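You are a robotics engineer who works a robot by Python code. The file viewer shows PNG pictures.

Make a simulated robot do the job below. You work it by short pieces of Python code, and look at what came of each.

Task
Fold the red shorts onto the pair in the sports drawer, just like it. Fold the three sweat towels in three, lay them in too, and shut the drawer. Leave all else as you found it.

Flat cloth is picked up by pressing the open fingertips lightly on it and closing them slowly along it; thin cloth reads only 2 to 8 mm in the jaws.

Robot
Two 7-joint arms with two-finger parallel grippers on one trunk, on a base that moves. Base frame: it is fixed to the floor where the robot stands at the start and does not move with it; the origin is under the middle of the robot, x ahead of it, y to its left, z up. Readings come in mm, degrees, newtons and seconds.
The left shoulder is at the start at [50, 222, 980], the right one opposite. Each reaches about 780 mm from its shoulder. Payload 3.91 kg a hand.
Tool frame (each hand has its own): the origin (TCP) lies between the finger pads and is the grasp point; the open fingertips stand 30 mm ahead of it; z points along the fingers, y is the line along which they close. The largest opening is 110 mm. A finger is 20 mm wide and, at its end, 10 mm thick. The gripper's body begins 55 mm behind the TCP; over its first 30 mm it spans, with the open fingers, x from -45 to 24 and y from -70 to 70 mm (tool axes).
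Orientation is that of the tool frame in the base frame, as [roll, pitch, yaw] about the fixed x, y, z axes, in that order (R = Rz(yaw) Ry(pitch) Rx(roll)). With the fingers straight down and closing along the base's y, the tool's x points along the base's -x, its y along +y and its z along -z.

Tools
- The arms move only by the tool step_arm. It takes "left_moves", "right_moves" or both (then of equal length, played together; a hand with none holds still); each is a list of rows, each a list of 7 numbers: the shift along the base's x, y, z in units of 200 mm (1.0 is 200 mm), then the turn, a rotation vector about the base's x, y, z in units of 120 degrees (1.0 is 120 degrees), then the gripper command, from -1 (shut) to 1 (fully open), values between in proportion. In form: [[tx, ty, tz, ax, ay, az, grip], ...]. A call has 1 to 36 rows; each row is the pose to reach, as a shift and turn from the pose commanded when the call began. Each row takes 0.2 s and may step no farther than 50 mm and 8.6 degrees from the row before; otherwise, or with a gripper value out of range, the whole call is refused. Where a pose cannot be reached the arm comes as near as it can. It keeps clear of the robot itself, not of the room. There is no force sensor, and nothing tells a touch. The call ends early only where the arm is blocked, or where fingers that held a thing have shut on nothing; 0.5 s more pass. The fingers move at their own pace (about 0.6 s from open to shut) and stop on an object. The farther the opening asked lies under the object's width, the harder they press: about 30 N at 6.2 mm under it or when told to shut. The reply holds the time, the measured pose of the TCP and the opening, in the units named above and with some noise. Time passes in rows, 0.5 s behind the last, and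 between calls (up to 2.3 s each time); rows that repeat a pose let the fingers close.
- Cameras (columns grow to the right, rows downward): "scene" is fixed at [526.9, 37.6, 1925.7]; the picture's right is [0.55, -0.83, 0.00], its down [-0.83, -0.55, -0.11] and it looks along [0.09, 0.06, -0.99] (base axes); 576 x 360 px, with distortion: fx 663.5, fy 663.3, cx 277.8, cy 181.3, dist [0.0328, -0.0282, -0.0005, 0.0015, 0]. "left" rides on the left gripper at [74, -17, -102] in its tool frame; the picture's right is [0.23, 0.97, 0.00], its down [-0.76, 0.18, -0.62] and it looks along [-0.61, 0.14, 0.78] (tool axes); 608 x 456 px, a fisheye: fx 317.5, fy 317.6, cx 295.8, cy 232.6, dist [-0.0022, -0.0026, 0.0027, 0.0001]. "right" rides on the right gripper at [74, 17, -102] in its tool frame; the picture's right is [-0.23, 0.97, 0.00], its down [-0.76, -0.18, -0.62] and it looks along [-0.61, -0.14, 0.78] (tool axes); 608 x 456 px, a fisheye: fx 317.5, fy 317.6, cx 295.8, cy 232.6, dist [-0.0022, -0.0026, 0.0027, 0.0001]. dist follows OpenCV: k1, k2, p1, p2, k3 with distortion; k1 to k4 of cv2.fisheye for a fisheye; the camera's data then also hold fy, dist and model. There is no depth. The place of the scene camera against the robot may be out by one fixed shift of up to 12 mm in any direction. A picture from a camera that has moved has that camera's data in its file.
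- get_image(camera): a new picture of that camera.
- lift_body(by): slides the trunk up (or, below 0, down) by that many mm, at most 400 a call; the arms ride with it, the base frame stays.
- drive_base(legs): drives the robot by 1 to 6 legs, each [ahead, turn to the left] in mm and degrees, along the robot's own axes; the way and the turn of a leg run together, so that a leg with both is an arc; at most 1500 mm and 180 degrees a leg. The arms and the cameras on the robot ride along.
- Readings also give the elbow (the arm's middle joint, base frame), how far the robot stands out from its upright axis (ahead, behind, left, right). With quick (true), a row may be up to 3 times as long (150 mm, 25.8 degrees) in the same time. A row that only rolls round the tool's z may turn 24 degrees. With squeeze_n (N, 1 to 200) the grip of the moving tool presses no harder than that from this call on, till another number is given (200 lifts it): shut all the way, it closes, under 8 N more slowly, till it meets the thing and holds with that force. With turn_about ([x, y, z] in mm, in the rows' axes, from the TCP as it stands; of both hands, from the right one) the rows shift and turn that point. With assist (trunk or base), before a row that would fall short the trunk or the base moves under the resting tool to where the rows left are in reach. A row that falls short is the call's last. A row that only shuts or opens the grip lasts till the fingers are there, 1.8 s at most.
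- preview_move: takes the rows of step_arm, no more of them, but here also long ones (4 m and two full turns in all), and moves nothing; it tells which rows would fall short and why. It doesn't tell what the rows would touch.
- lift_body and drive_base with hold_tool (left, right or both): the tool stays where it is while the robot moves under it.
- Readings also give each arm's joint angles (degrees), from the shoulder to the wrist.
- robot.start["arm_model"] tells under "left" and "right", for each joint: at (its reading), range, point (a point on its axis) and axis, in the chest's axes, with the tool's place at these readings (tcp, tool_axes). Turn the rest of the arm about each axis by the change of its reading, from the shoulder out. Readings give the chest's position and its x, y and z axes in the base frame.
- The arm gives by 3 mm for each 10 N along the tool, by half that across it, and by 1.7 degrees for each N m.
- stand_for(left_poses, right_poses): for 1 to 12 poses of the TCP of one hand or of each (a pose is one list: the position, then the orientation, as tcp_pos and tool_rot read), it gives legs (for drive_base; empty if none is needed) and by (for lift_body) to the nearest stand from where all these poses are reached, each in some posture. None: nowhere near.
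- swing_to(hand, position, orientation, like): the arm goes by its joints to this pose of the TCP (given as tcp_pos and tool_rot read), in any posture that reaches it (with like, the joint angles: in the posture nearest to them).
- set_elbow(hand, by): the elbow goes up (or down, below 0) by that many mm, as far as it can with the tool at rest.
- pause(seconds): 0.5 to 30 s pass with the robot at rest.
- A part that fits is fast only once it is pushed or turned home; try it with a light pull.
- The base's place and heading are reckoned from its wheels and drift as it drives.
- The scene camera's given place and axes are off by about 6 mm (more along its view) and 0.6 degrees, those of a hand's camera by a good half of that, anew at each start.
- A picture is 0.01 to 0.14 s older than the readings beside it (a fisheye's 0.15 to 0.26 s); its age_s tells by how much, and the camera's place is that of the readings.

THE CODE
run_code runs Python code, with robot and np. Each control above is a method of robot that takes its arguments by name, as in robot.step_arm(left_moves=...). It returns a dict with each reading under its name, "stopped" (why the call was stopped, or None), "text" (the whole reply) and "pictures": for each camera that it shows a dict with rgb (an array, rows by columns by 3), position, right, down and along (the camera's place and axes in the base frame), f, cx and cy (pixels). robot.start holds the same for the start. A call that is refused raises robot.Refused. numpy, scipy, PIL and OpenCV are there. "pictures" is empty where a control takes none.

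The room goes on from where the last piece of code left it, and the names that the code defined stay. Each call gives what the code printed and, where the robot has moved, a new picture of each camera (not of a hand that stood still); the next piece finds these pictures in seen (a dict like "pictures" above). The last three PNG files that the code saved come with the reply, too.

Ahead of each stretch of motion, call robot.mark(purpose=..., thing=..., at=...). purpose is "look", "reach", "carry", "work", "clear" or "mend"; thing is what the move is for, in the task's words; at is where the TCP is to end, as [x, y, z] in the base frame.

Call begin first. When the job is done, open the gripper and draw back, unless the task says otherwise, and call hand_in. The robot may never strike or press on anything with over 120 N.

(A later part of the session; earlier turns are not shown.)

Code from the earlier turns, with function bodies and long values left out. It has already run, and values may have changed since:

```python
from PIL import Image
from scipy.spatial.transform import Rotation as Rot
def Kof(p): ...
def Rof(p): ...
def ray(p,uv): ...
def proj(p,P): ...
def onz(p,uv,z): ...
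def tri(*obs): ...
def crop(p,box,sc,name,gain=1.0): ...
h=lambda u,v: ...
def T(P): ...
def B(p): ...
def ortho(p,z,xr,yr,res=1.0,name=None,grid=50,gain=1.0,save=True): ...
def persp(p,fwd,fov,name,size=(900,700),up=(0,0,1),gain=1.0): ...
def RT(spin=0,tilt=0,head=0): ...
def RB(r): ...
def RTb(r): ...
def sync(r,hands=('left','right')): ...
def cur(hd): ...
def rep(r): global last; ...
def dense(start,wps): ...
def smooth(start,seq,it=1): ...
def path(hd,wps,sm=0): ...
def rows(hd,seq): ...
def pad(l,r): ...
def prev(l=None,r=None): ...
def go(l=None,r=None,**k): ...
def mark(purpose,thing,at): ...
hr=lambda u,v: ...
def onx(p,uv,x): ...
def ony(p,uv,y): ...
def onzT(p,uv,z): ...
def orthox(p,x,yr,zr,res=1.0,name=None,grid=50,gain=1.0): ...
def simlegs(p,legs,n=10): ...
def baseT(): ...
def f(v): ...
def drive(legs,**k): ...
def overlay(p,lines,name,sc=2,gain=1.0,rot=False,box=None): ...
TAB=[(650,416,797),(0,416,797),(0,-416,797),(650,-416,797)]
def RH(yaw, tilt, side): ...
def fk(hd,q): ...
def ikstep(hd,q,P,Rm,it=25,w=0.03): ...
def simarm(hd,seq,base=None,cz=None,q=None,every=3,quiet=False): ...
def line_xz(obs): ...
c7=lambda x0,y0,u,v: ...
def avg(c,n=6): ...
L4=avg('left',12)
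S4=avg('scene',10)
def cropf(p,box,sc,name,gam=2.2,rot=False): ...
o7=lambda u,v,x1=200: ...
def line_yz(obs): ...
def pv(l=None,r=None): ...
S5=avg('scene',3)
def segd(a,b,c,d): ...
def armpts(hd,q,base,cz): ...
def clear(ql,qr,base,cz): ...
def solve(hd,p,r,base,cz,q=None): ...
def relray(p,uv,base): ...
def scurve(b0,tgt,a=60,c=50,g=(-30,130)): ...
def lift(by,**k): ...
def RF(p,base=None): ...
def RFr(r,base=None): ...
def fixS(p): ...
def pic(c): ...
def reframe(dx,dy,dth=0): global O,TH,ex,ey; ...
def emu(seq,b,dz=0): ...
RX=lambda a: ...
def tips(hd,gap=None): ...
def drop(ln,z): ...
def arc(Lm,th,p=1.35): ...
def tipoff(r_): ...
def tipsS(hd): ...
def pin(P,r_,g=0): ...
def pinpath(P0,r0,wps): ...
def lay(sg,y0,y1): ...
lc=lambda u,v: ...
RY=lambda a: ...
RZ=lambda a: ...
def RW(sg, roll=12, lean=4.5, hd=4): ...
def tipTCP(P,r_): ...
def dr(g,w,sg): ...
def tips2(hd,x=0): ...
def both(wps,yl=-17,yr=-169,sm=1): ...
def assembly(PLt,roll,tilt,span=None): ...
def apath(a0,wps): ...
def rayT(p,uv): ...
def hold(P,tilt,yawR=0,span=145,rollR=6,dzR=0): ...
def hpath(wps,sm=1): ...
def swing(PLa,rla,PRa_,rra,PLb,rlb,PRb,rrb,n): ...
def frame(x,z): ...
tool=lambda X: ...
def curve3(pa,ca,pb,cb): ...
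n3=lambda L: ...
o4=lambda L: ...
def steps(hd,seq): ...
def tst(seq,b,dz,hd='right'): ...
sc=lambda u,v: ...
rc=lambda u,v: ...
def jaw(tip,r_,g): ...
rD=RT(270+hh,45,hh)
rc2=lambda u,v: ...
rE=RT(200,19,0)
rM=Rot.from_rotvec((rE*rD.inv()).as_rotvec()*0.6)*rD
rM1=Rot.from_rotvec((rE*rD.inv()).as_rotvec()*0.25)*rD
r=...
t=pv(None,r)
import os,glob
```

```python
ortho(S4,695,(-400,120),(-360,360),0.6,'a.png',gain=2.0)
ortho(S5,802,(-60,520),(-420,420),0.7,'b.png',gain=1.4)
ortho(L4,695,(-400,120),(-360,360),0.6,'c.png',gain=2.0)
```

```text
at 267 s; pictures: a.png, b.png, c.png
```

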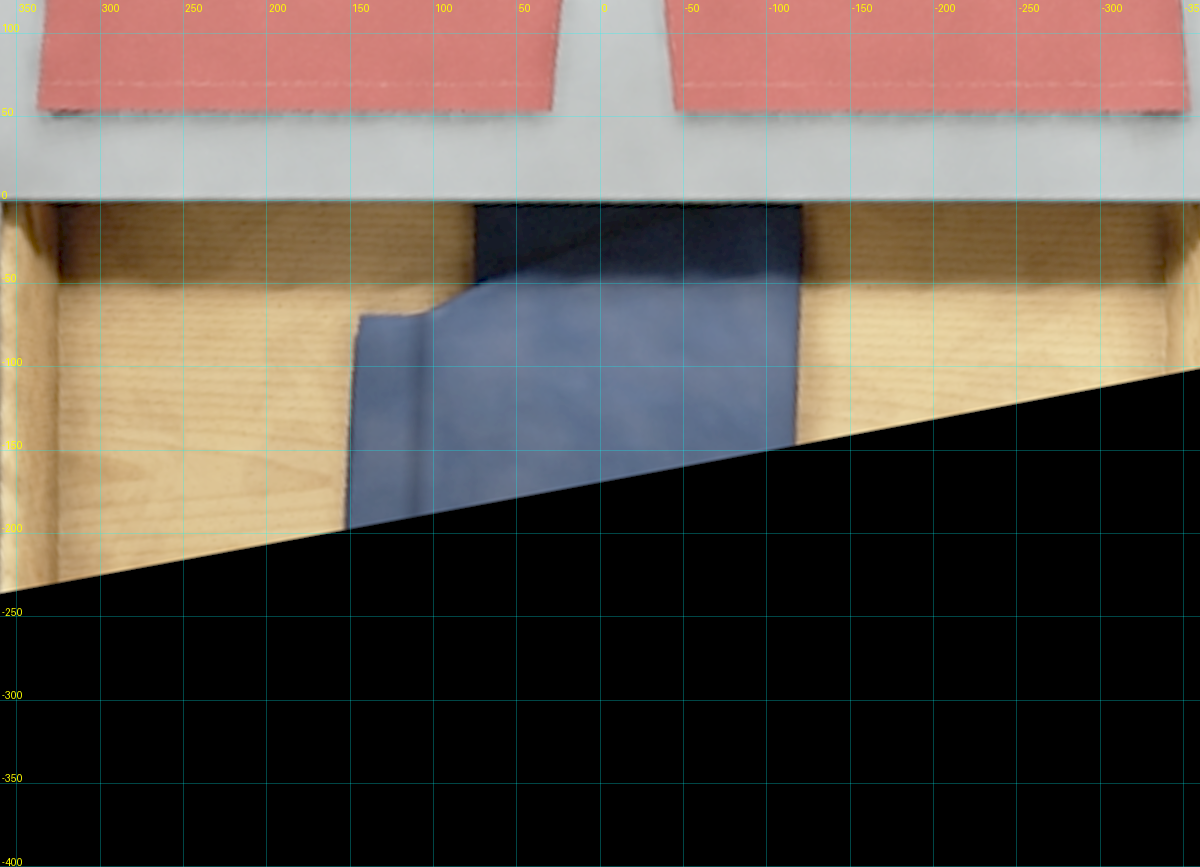

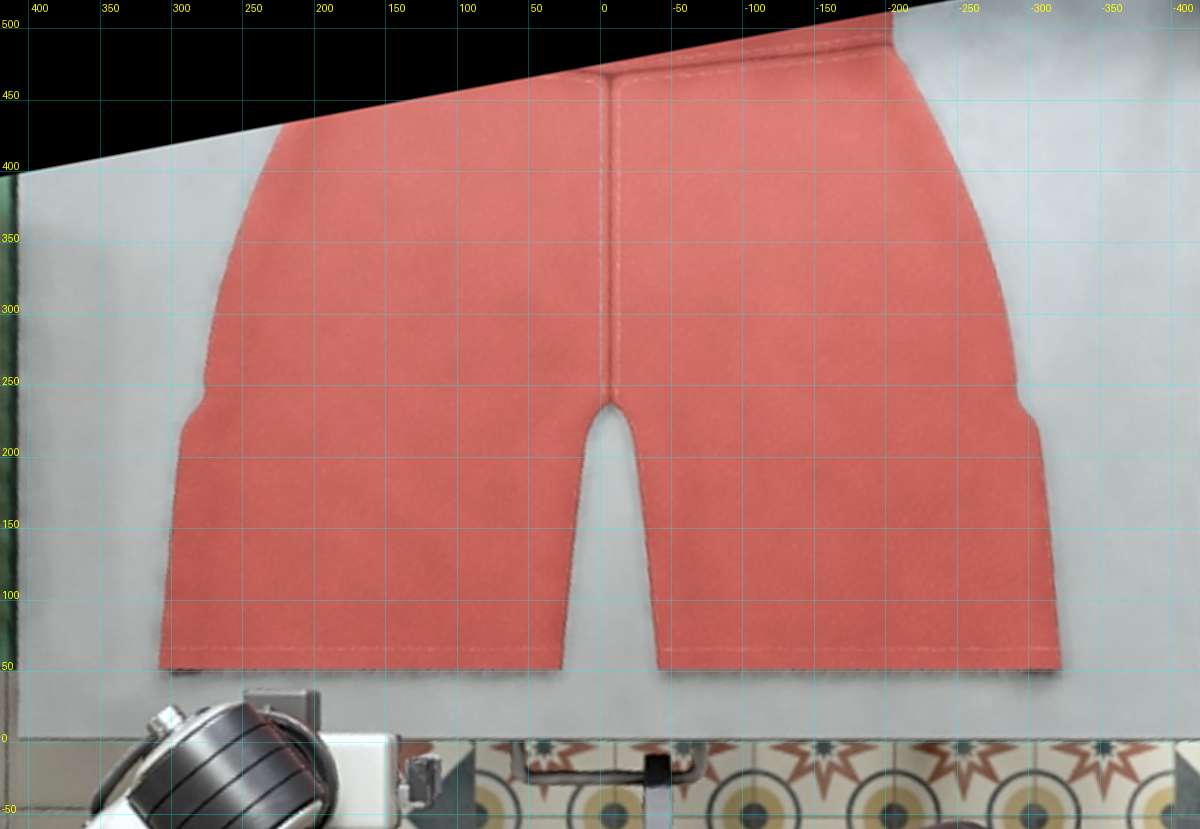

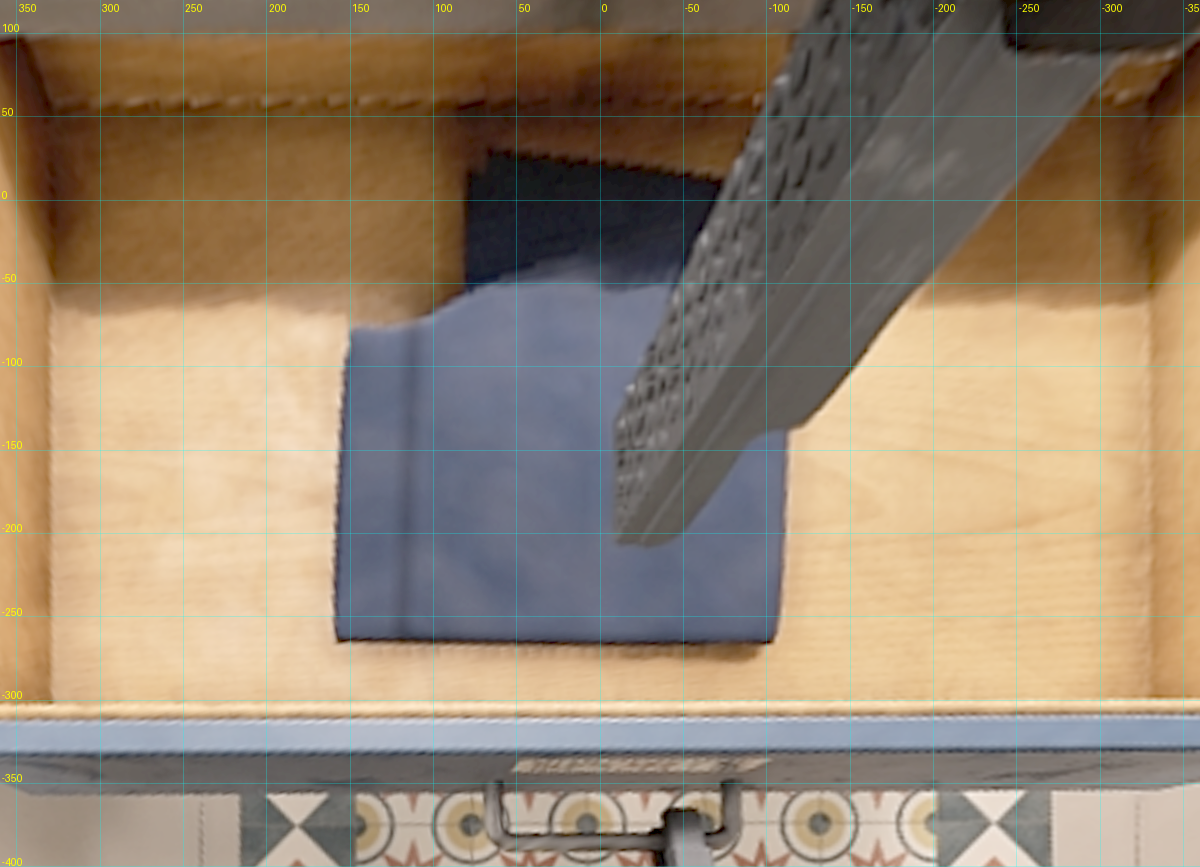

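```python
mark('reach','red shorts',(-100,-330,830))
drive([[-240,0]])
rLh=RT(-90,58,0); rRh=RT(-90,58,0)
l=path('left',[((-110,-20,980),RT(-92,38,0),60,7),((-105,-105,850),rLh,50,5)],1)
r=path('right',[((-60,-350,930),RT(-105,42,0),50,7),((-105,-325,850),rRh,50,5)],1)
print(steps('left',l),steps('right',r),pv(l,r)); simarm('left',l); simarm('right',r);
```

```text
t 268.6 stopped None
  left T [ -70.4  187.9 1180.9] cmd [ -70.4  187.9 1180.9] gap 68.4 q [134.2, 54.9, -102.0, 97.5, 118.3, -110.6, -55.2] elb [-271.  363. 1260.]
  right T [  65.7 -382.7  984.9] cmd [  65.7 -382.7  984.9] gap 49.7 q [108.6, 53.3, -109.3, 92.9, -88.6, 73.7, 4.3] elb [-223. -541. 1188.]
  base T [-455.  -90.] 0.0 chest z 1132.7 out [590.0, 290.0, 520.0, 520.0]
(np.float64(41.7), np.float64(5.5)) (np.float64(20.1), np.float64(6.9)) right hand would fall short: row 9, 10, 11, 12 (row 9: joint 4, 5 at its end (1 is at the shoulder); short by 7.0 mm and 2.0 degrees; another posture of the arm reaches the last pose; with assist the robot looks for a place from which the rows are in reach)
0 [ -76.  158. 1152.] [ 132.   57. -101.  108.  116. -103.  -46.] err 0 0 elb [-269.  370. 1252.]
3 [ -93.   69. 1066.] [123.  51. -99. 133.  95. -84. -15.] err 0 0 elb [-233.  351. 1240.]
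6 [-108.  -17.  981.] [ 111.   26. -108.  141.   61.  -87.   26.] err 0 0 elb [-145.  244. 1226.]
9 [-107.  -71.  902.] [  98.    4. -121.  132.   38.  -97.   46.] err 0 0 elb [-109.  137. 1164.]
11 [-105. -105.  850.] [  86.   -6. -128.  119.   26. -104.   49.] err 0 0 elb [-112.   88. 1100.]
0 [  48. -378.  977.] [ 107.   58. -108.  103.  -96.   73.    5.] err 0 0 elb [-237. -554. 1178.]
3 [  -6. -364.  954.] [  99.   69. -104.  125. -118.   70.    5.] err 0 0 elb [-279. -582. 1149.]
6 [ -58. -350.  928.] [  86.   77. -102.  141. -145.   67.    3.] err 0 0 elb [-320. -598. 1122.]
9 [ -87. -335.  882.] [ -21.   49.    2.  144. -156.   75.  -41.] err 49 12 elb [-457. -538.  946.]
11 [-105. -325.  850.] [ -29.  -20.   14.  142. -164.   56. -120.] err 4 1 elb [-523. -216.  876.]
at 269 s; pictures: scene, right, left
```

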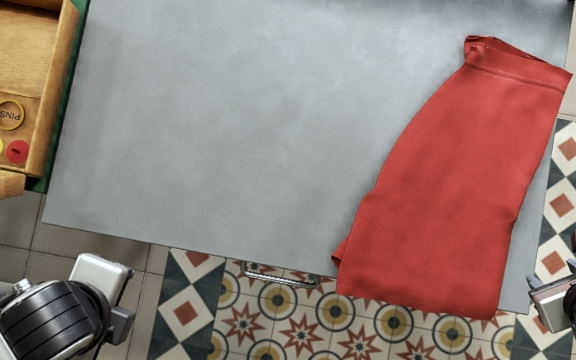

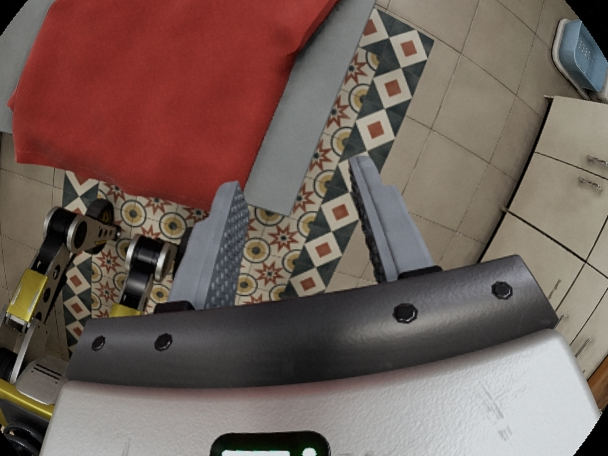

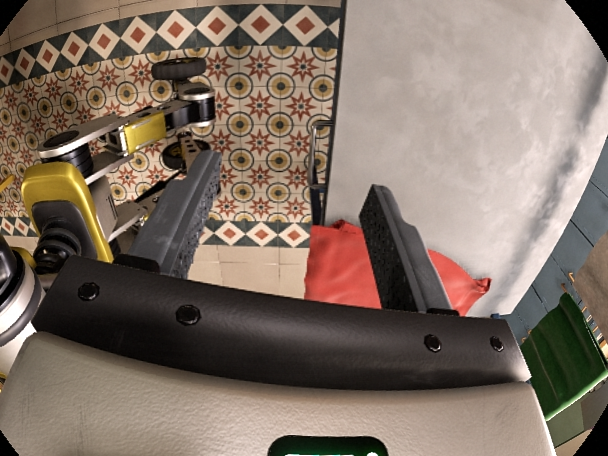

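```python
pS=avg('scene',8); pR=avg('right',6); pL=avg('left',6)
overlay(pS,tips2('right')+tips2('left')+TAB,'s.png',2,1.4)
ortho(pR,800,(-80,260),(-430,-30),0.35,'r.png',gain=1.7)
ortho(pS,804,(-80,260),(-430,-30),0.35,'l.png',gain=1.5)
```

```text
at 269 s; pictures: s.png, r.png, l.png
```

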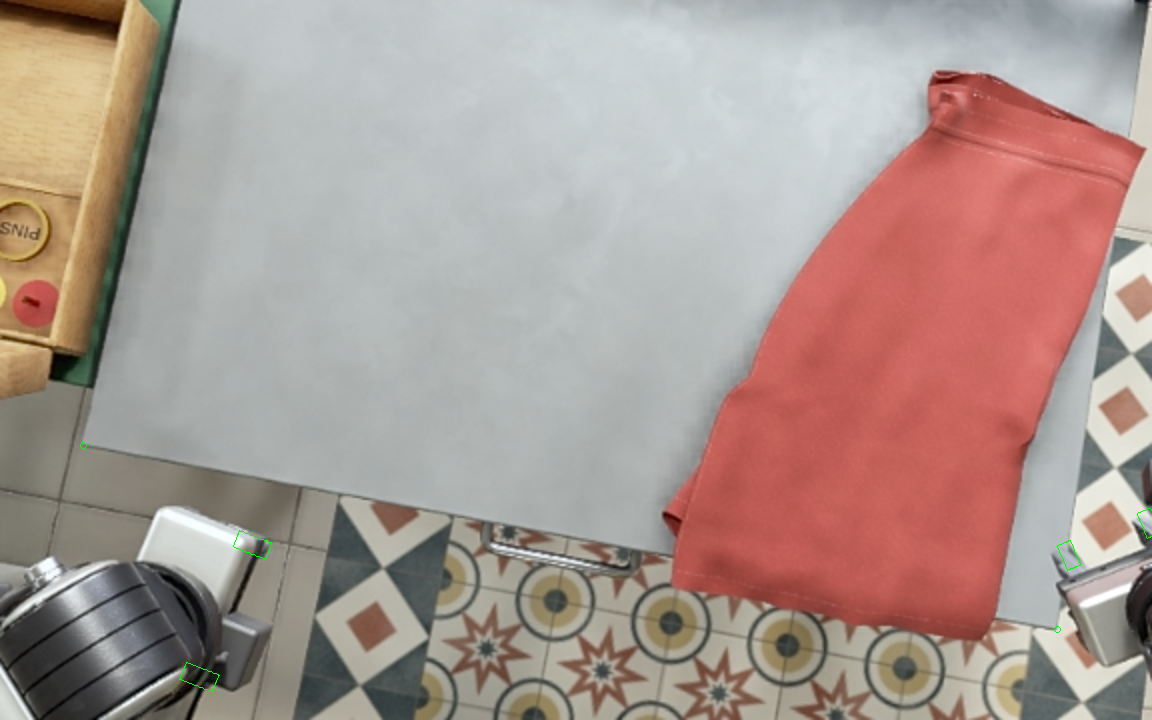

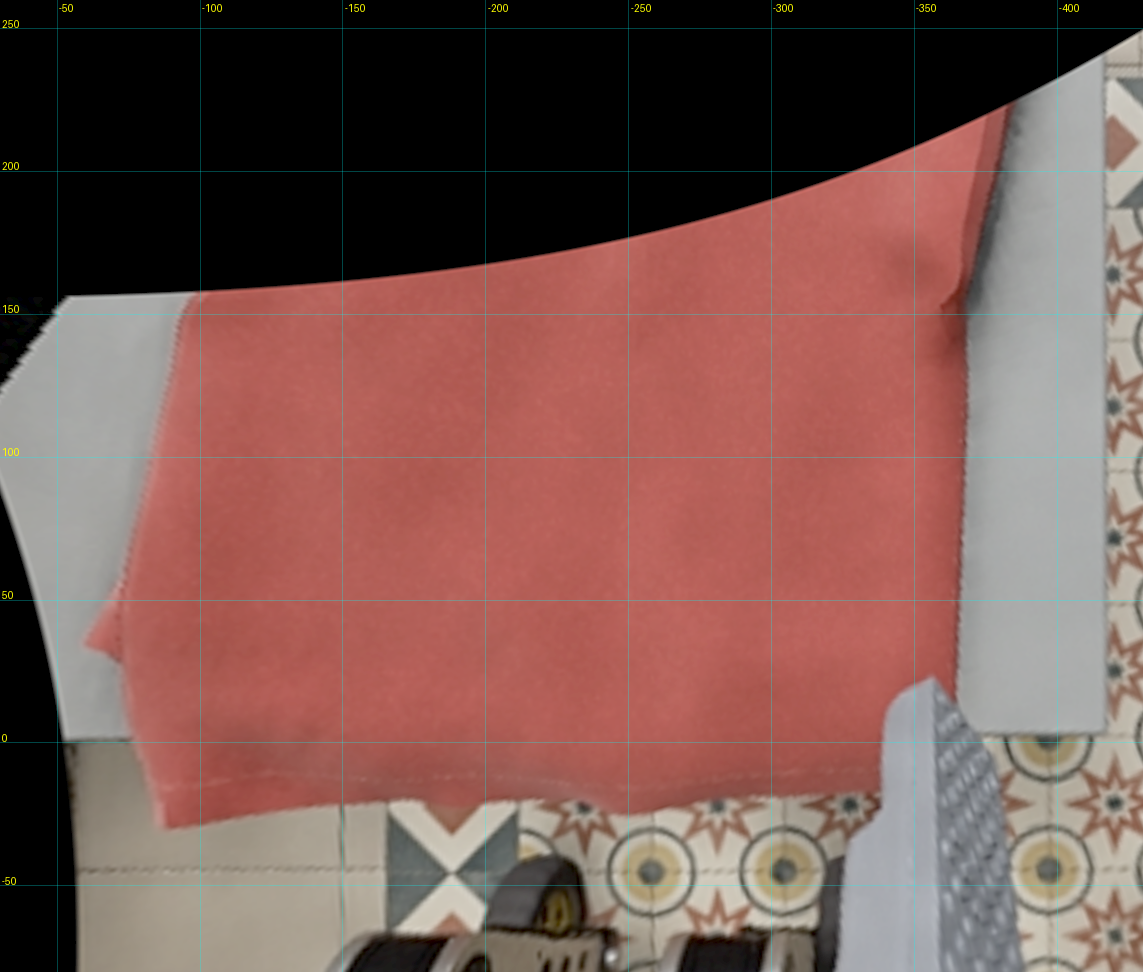

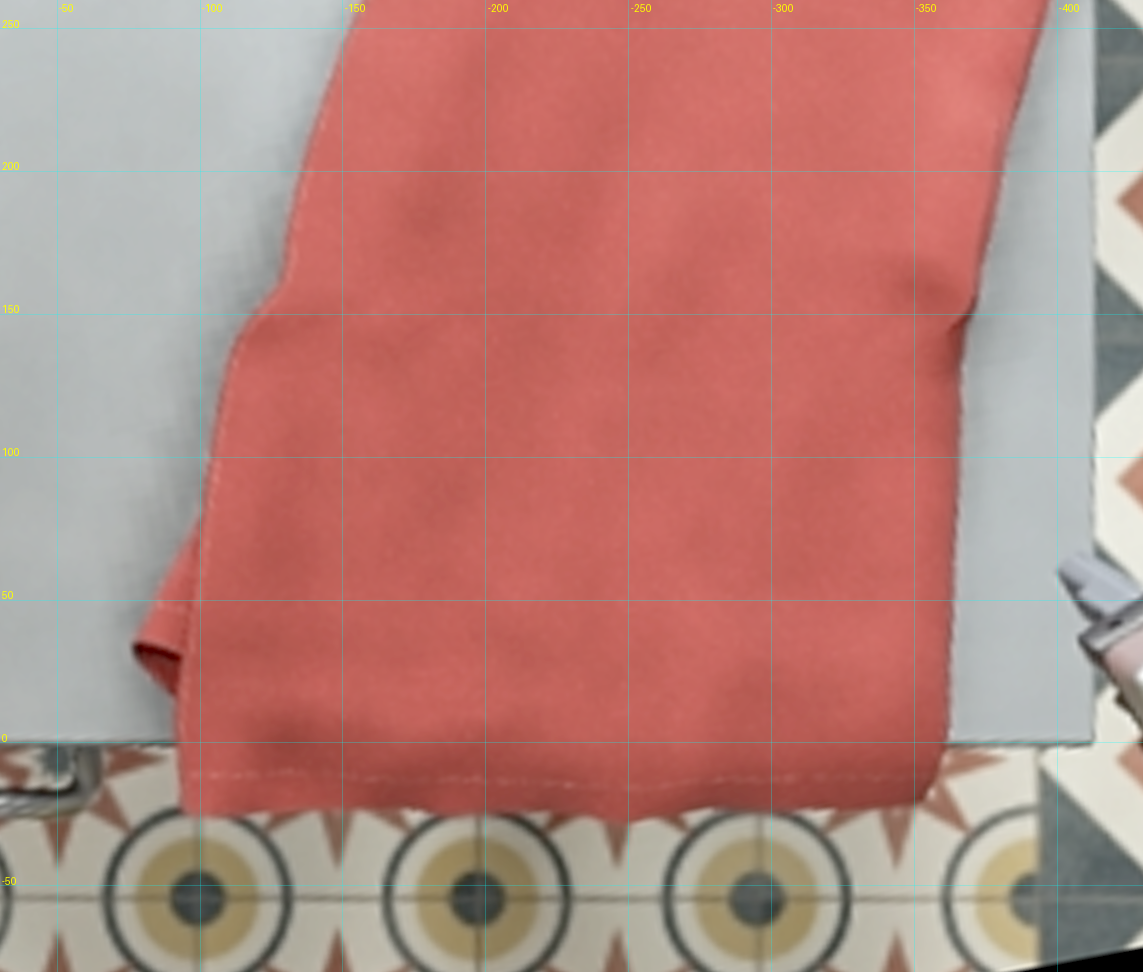

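```python
b0=baseT()
for cz in(1133,1200):
  for hd_,t in((0,45),(0,58),(20,50),(20,60),(35,60),(-20,55)):
    rr=RT(-90+hd_,t,hd_); h_=np.array([np.cos(np.radians(hd_)),np.sin(np.radians(hd_)),0])
    G=np.array([-8,-330,795.])
    st=cur('right'); st=(st[0]+[0,0,cz-1133],st[1],st[2])
    seq=dense(st,[(*pin(G-60*h_+[0,0,90],rr),10),(*pin(G-50*h_+[0,0,10],rr),3),(*pin(G,rr),3)])
    q,w,E=simarm('right',seq,cz=cz,quiet=True); print(cz,hd_,t,round(w),q.round(0),E[-1].round(0))
```

```text
1133 0 45 135 [   0.   69.  -31.  126. -160.   62.  -24.] [-387. -587. 1019.]
1133 0 58 68 [ -14.  -18.   18.  124. -163.   52. -123.] [-455. -226.  852.]
1133 20 50 14 [  -7.   50.  -17.  121. -152.   44.  -70.] [-411. -536.  936.]
1133 20 60 0 [ -18.   31.   -1.  120. -145.   38.  -97.] [-463. -463.  883.]
1133 35 60 5 [  70.   74. -117.  113.  -59.  -15. -140.] [-316. -593. 1091.]
1133 -20 55 10 [  95.   31. -146.  122. -164.   84.   54.] [-143. -454. 1137.]
1200 0 45 106 [  -8.  -20.   24.  113. -164.   58. -129.] [-428. -217.  918.]
1200 0 58 95 [ -16.  -15.   15.  112. -164.   39. -121.] [-465. -240.  917.]
1200 20 50 0 [ -12.   35.  -12.  110. -150.   39.  -89.] [-436. -479.  955.]
1200 20 60 0 [ -17.   26.   -4.  107. -140.   28. -109.] [-466. -443.  939.]
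1200 35 60 0 [   6.   61.  -46.  101. -122.    3.  -98.] [-376. -566. 1047.]
1200 -20 55 25 [  84.   24. -146.  110. -164.   82.   57.] [-132. -424. 1156.]
at 269 s; pictures: none, as the robot has not moved
```

```python
rLh=RT(-90,66,0)
l=path('left',[((-110,-10,980),RT(-92,40,0),60,7),((-92,-112,825),rLh,50,6)],1)
t=pv(l,None); print(steps('left',l),t); simarm('left',l)
if 'every row' in t:
    mark('reach','red shorts',l[-1][0]); o=go(l,None)
    pL=avg('left',6); 
    cropf(pL,(0,0,608,456),2,'l.png',1.8)
```

```text
(np.float64(40.7), np.float64(5.8)) every row is in reach
0 [ -76.  160. 1152.] [ 132.   57. -100.  109.  115. -103.  -46.] err 0 0 elb [-270.  371. 1251.]
3 [ -93.   75. 1066.] [123.  52. -99. 134.  94. -84. -15.] err 0 0 elb [-238.  356. 1237.]
6 [-108.   -7.  981.] [ 110.   28. -108.  143.   58.  -88.   26.] err 0 0 elb [-147.  253. 1221.]
9 [-101.  -61.  902.] [  97.    6. -123.  133.   33. -100.   45.] err 0 0 elb [-108.  147. 1156.]
12 [ -92. -112.  825.] [  77.   -6. -131.  111.   12. -108.   45.] err 0 0 elb [-121.   88. 1052.]
t 271.6 stopped None
  left T [ -92.6 -112.4  825. ] cmd [ -92. -112.  825.] gap 50.0 q [82.8, -10.7, -135.5, 111.1, 19.9, -105.2, 53.3] elb [-123.   62. 1083.]
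  right T [  65.4 -382.5  984.5] cmd [  65.7 -382.7  984.9] gap 49.7 q [108.7, 53.3, -109.5, 92.9, -88.5, 73.5, 4.4] elb [-224. -541. 1188.]
  base T [-456.  -90.] 0.0 chest z 1132.8 out [590.0, 290.0, 290.0, 520.0]
at 272 s; pictures: scene, left, l.png
```

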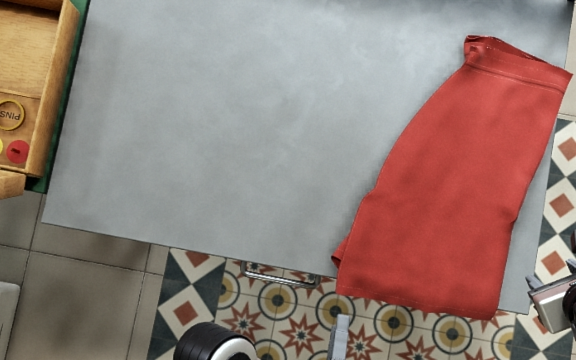

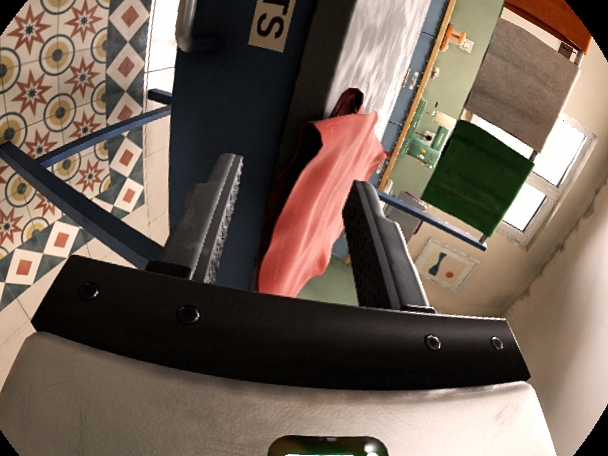

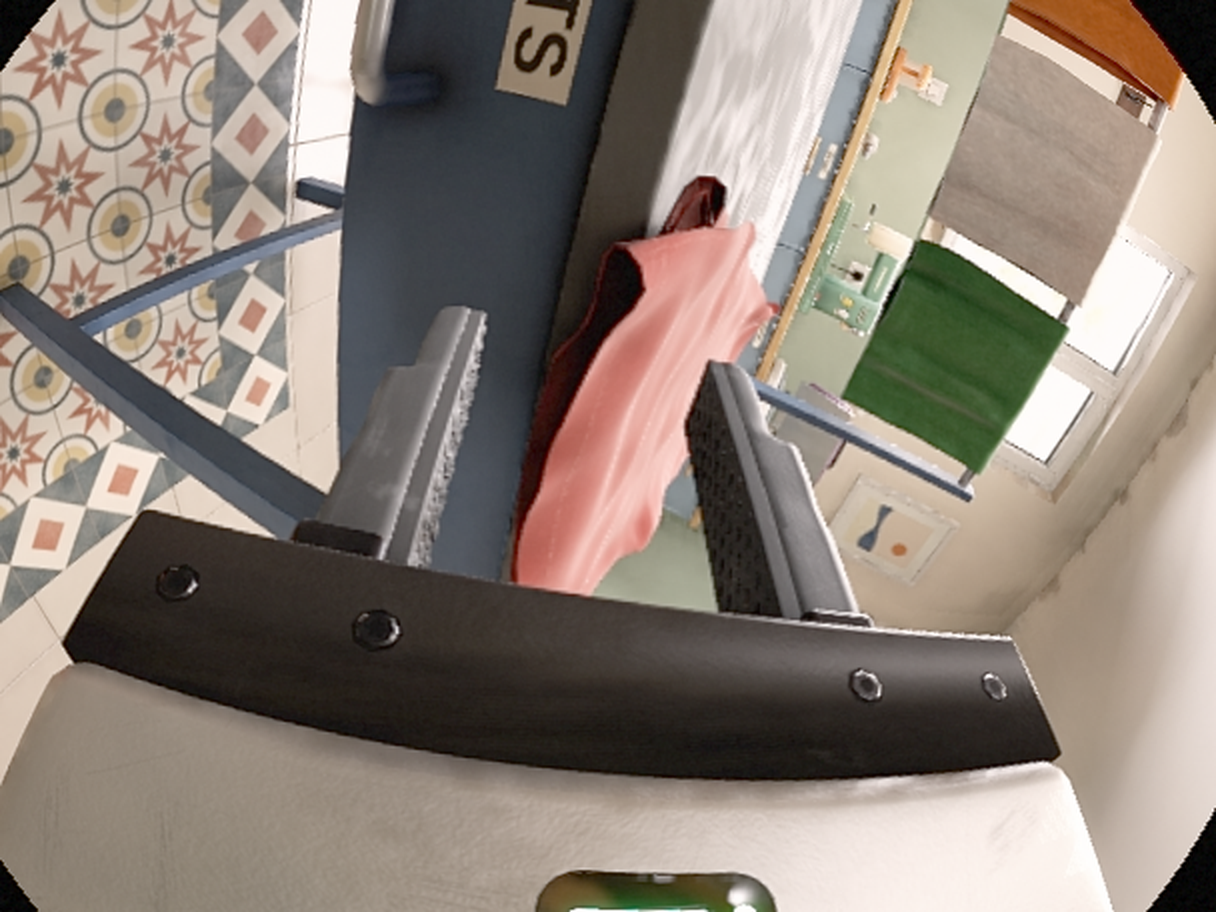

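```python
pL=avg('left',14); Lhem=pL
a=pL['f32']; a=(255*(a/255.)**(1/2.6)).clip(0,255).astype(np.uint8)
im=Image.fromarray(a).crop((240,70,410,310)).resize((170*6,240*6),Image.LANCZOS).rotate(90,expand=True); im.save('l.png')
im=Image.fromarray(a).crop((285,75,395,165)).resize((110*12,90*12),Image.LANCZOS).rotate(90,expand=True); im.save('a.png')
orthox(pL,0,(-380,-40),(740,860),0.28,'b.png',gain=2.6);
```

```text
at 272 s; pictures: l.png, a.png, b.png
```

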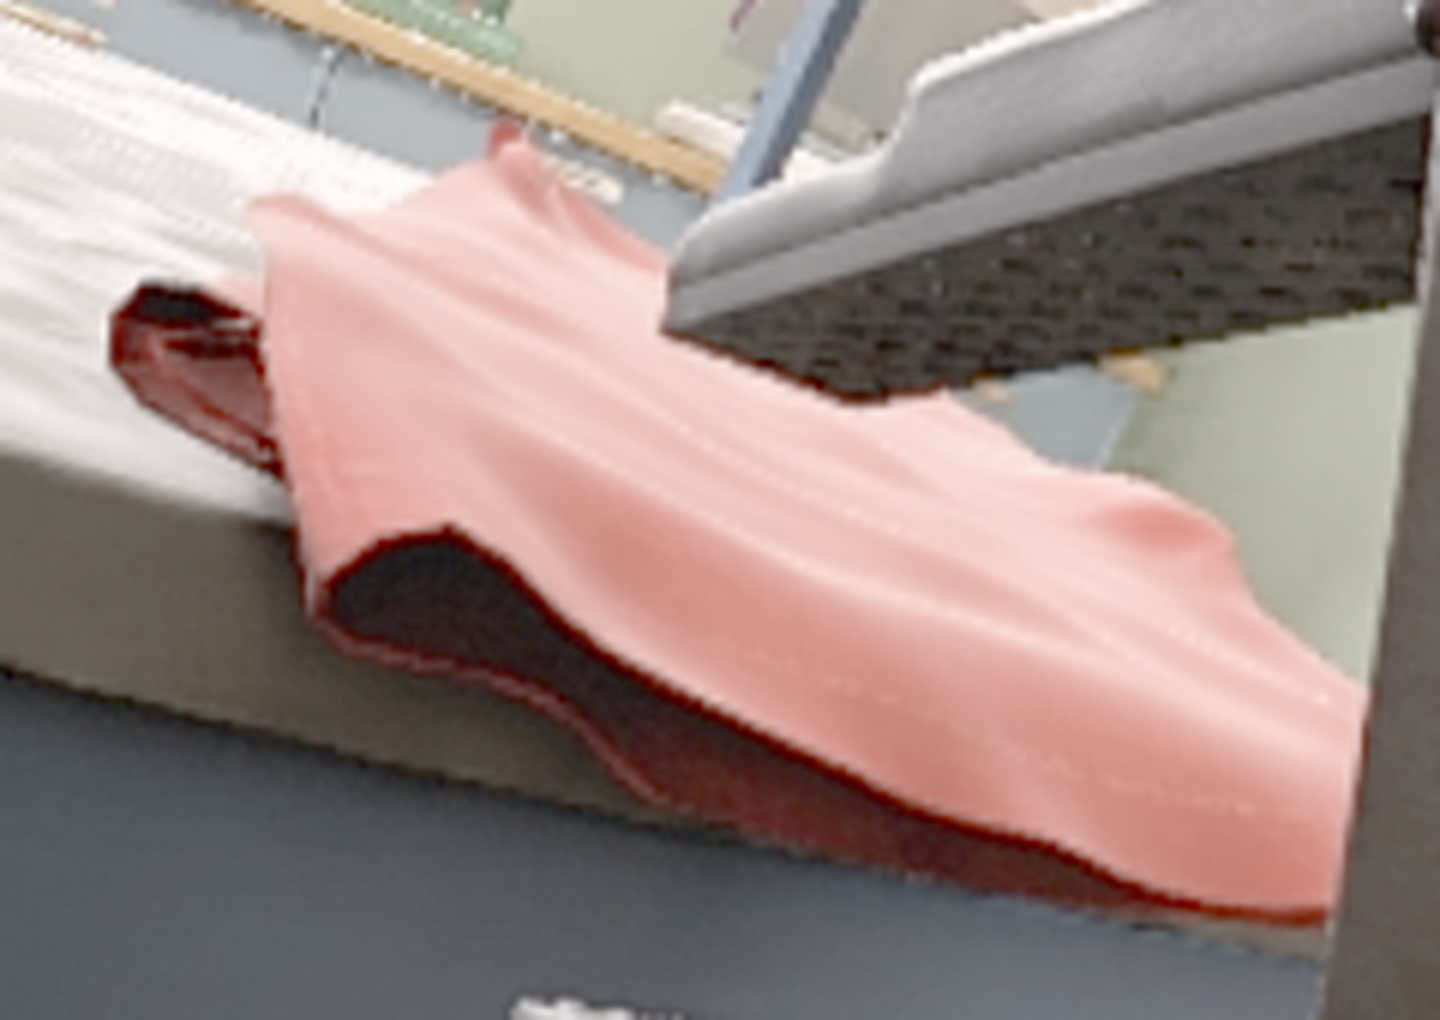

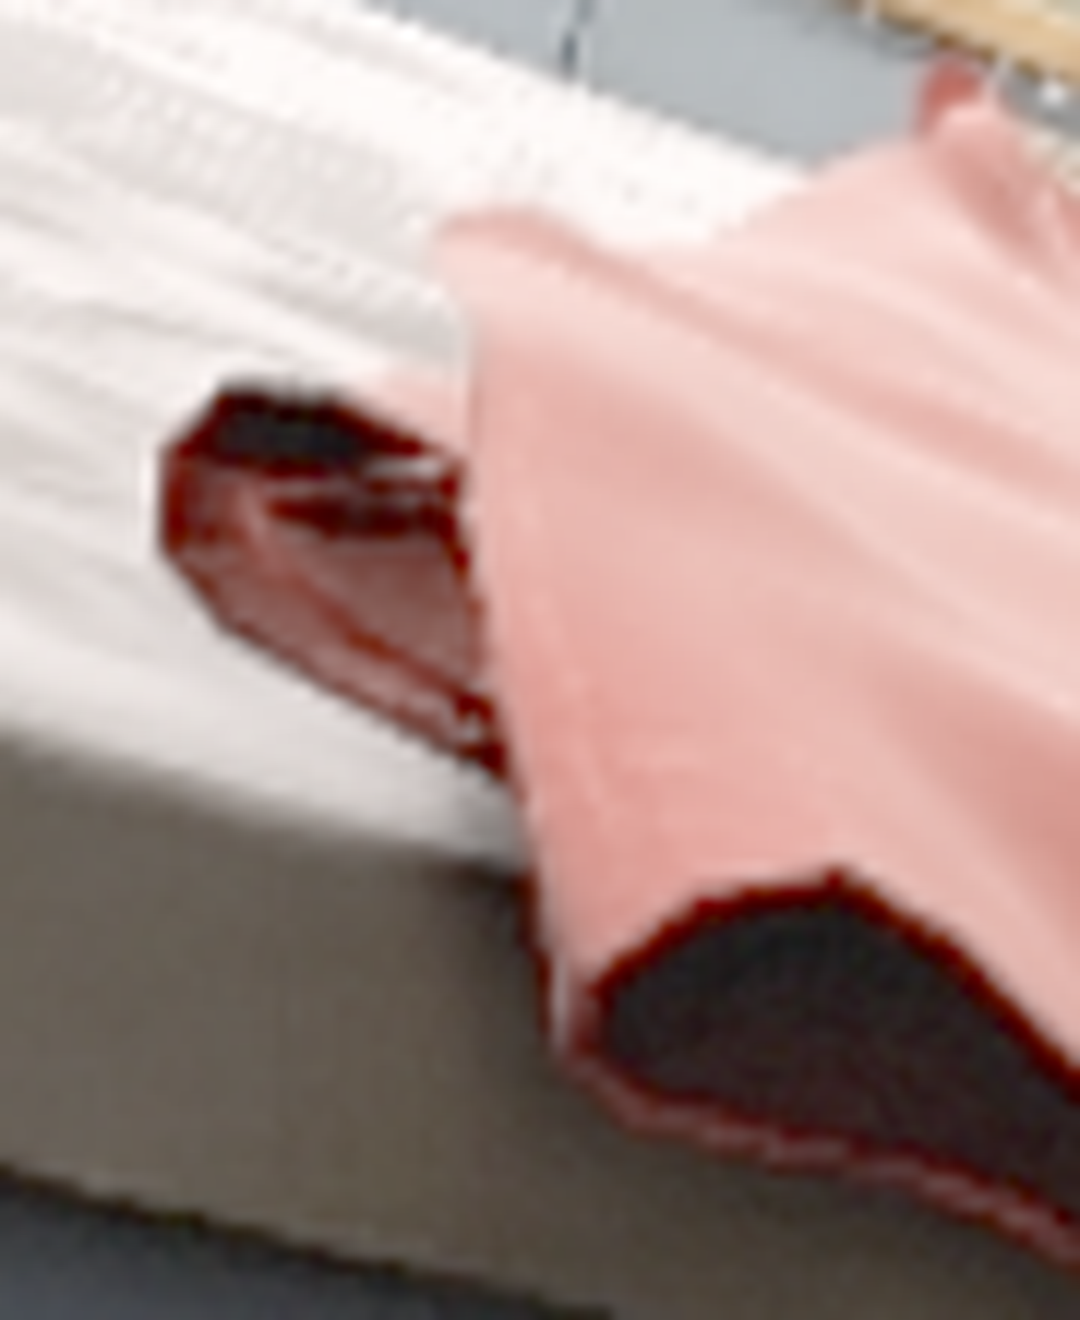

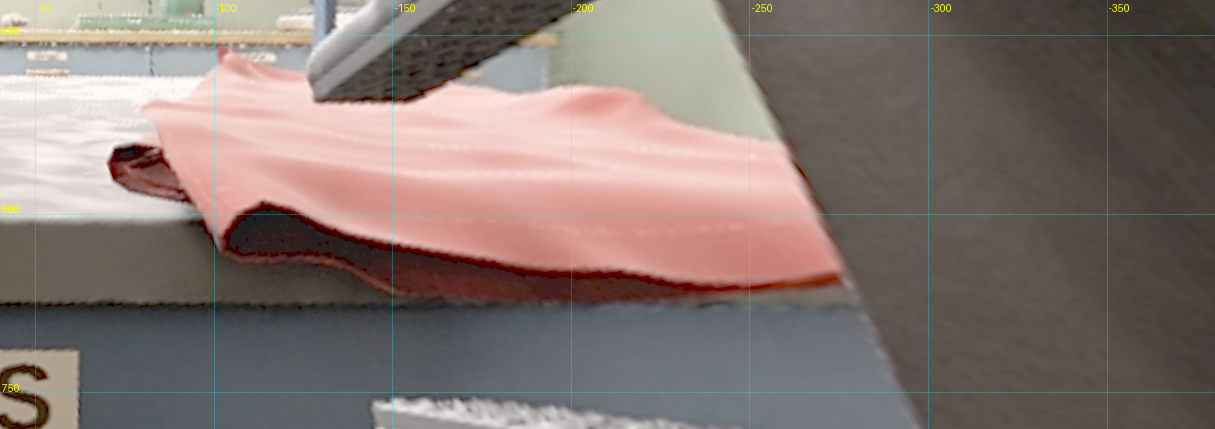

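```python
lc=lambda u,v:(240+170-1-(v/6),70+u/6)   # from the rotated crop
Xc,e=tri((pL,(309,122)),(pS,(336,293.5))); print('top corner',T(Xc),e)
Xc,e=tri((pL,(352,88.5)),(pS,(331.5,257))); print('loop',T(Xc),e)
for sp in(-90,90):
  for hd_,t in((0,45),(0,58),(20,50),(20,62),(35,55)):
    rr=RT(sp+hd_,t,hd_); h_=np.array([np.cos(np.radians(hd_)),np.sin(np.radians(hd_)),0])
    G=np.array([-8,-135,798.])
    st=cur('right')
    mid=RT(215+(sp+360*(sp<0)-215)*0.5,25,0)
    seq=dense(st,[((-10,-290,980),mid,50,9),(*pin(G-60*h_+[0,0,80],rr),10),(*pin(G-50*h_+[0,0,10],rr),3),(*pin(G,rr),3)])
    q,w,E=simarm('right',seq,quiet=True); print(sp,hd_,t,round(w),q.round(0),E[-1].round(0))
```

```text
top corner [-25.36787102 -94.73767041 799.        ] [1.3, 1.3]
loop [ 32.68299694 -77.21349484 805.1       ] [0.3, 0.3]
-90 0 45 0 [  88.   15. -126.  114. -153.   78.   33.] [-114. -372. 1109.]
-90 0 58 0 [  91.    3. -140.  113. -162.   86.   52.] [-107. -316. 1121.]
-90 20 50 35 [ 101.   10. -142.  118. -162.   61.   38.] [-113. -353. 1173.]
-90 20 62 66 [ 101.   -2. -146.  117. -164.   75.   52.] [-110. -291. 1171.]
-90 35 55 0 [   0.   16.  -27.  118. -163.   54.  -92.] [-387. -386.  844.]
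90 0 45 52 [  53.   26.  -82.  113. -163.   88.  170.] [-184. -426.  968.]
90 0 58 107 [  59.   28.  -87.  114. -163.   85.  171.] [-172. -433.  992.]
90 20 50 45 [  66.   36. -100.  118. -164.   65.  171.] [-174. -469. 1028.]
90 20 62 105 [  66.   38.  -96.  118. -162.   60.  167.] [-182. -481. 1031.]
90 35 55 0 [  -1.   14.  -25.  118. -163.   55.   85.] [-394. -374.  841.]
at 272 s; pictures: none, as the robot has not moved
```

```python
rLh=RT(-90,58,0)
l=path('left',[(*jaw((-30,-106,784),rLh,40),3),(*jaw((-8,-106,785),rLh,40),2),(*jaw((-6,-106,805),rLh,0),5),(None,None,0,1)],0)
t=pv(l,None); print(steps('left',l),t)
if 'every row' in t:
    mark('mend','red shorts',l[-1][0]); o=go(l,None)
    pL=avg('left',4); cropf(pL,(150,30,480,330),3,'l.png',2.0)
```

```text
(np.float64(16.1), np.float64(2.7)) every row is in reach
t 274.1 stopped None
  left T [ -31.6 -106.2  821.1] cmd [ -31.4 -106.   820.9] gap 2.9 q [85.3, -1.3, -129.8, 106.0, 21.3, -88.9, 43.1] elb [-114.  109. 1096.]
  right T [  65.5 -382.6  984.6] cmd [  65.7 -382.7  984.9] gap 49.7 q [108.7, 53.3, -109.5, 92.9, -88.5, 73.6, 4.3] elb [-224. -541. 1188.]
  base T [-456.  -90.] 0.0 chest z 1132.8 out [590.0, 290.0, 290.0, 520.0]
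at 274 s; pictures: scene, left, l.png
```

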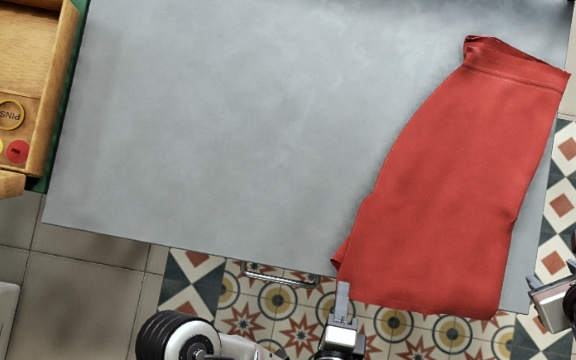

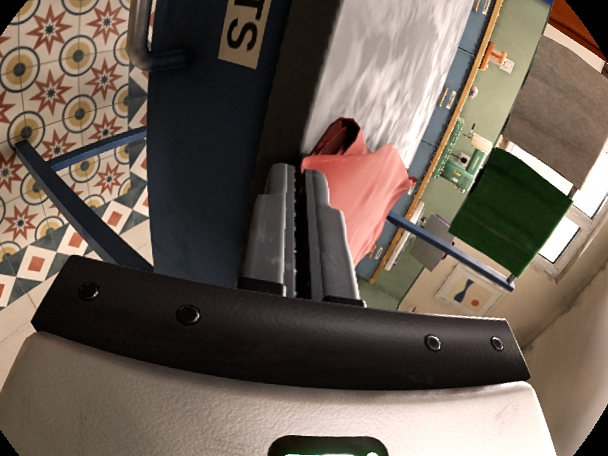

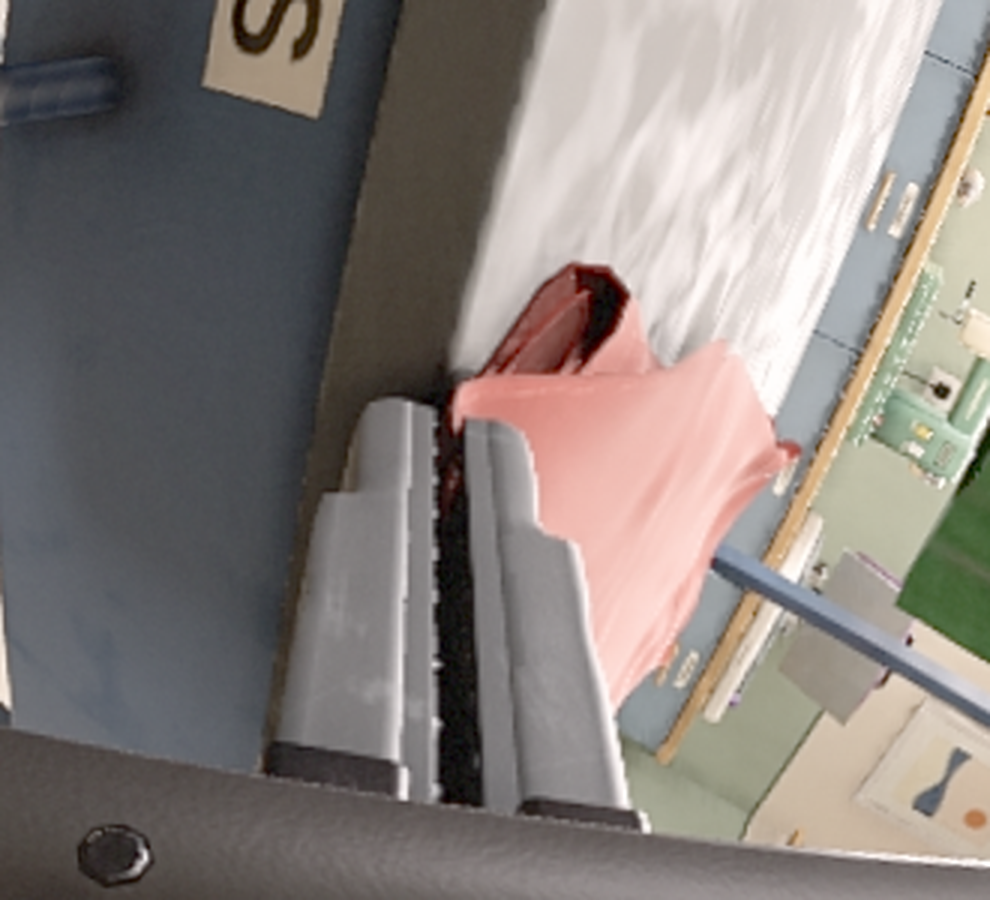

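```python
l=path('left',[(*pin((0,-110,860),RT(-90,50,0)),3),(*pin((55,-135,975),RT(-90,25,0)),6)],1)
t=pv(l,None); print(steps('left',l),t)
if 'every row' in t:
    mark('mend','red shorts',l[-1][0]); o=go(l,None)
    pL=avg('left',5); pS=avg('scene',5); pR=avg('right',5)
    cropf(pL,(0,0,608,456),2,'l.png',2.0); ortho(pS,804,(-80,480),(-440,0),0.5,'s.png',gain=1.6); cropf(pR,(0,0,400,300),3,'r.png',2.0)
```

```text
(np.float64(23.3), np.float64(4.2)) every row is in reach
t 276.9 stopped None
  left T [  44.5 -134.7  997.5] cmd [  44.  -135.   998.6] gap 2.9 q [104.4, 5.6, -100.8, 85.1, 80.0, -77.3, -8.1] elb [-119.  140. 1204.]
  right T [  65.6 -382.6  984.7] cmd [  65.7 -382.7  984.9] gap 49.7 q [108.7, 53.3, -109.5, 92.9, -88.5, 73.5, 4.4] elb [-224. -541. 1189.]
  base T [-456.  -90.] 0.0 chest z 1133.2 out [590.0, 290.0, 290.0, 520.0]
at 277 s; pictures: scene, left, l.png, s.png, r.png
```

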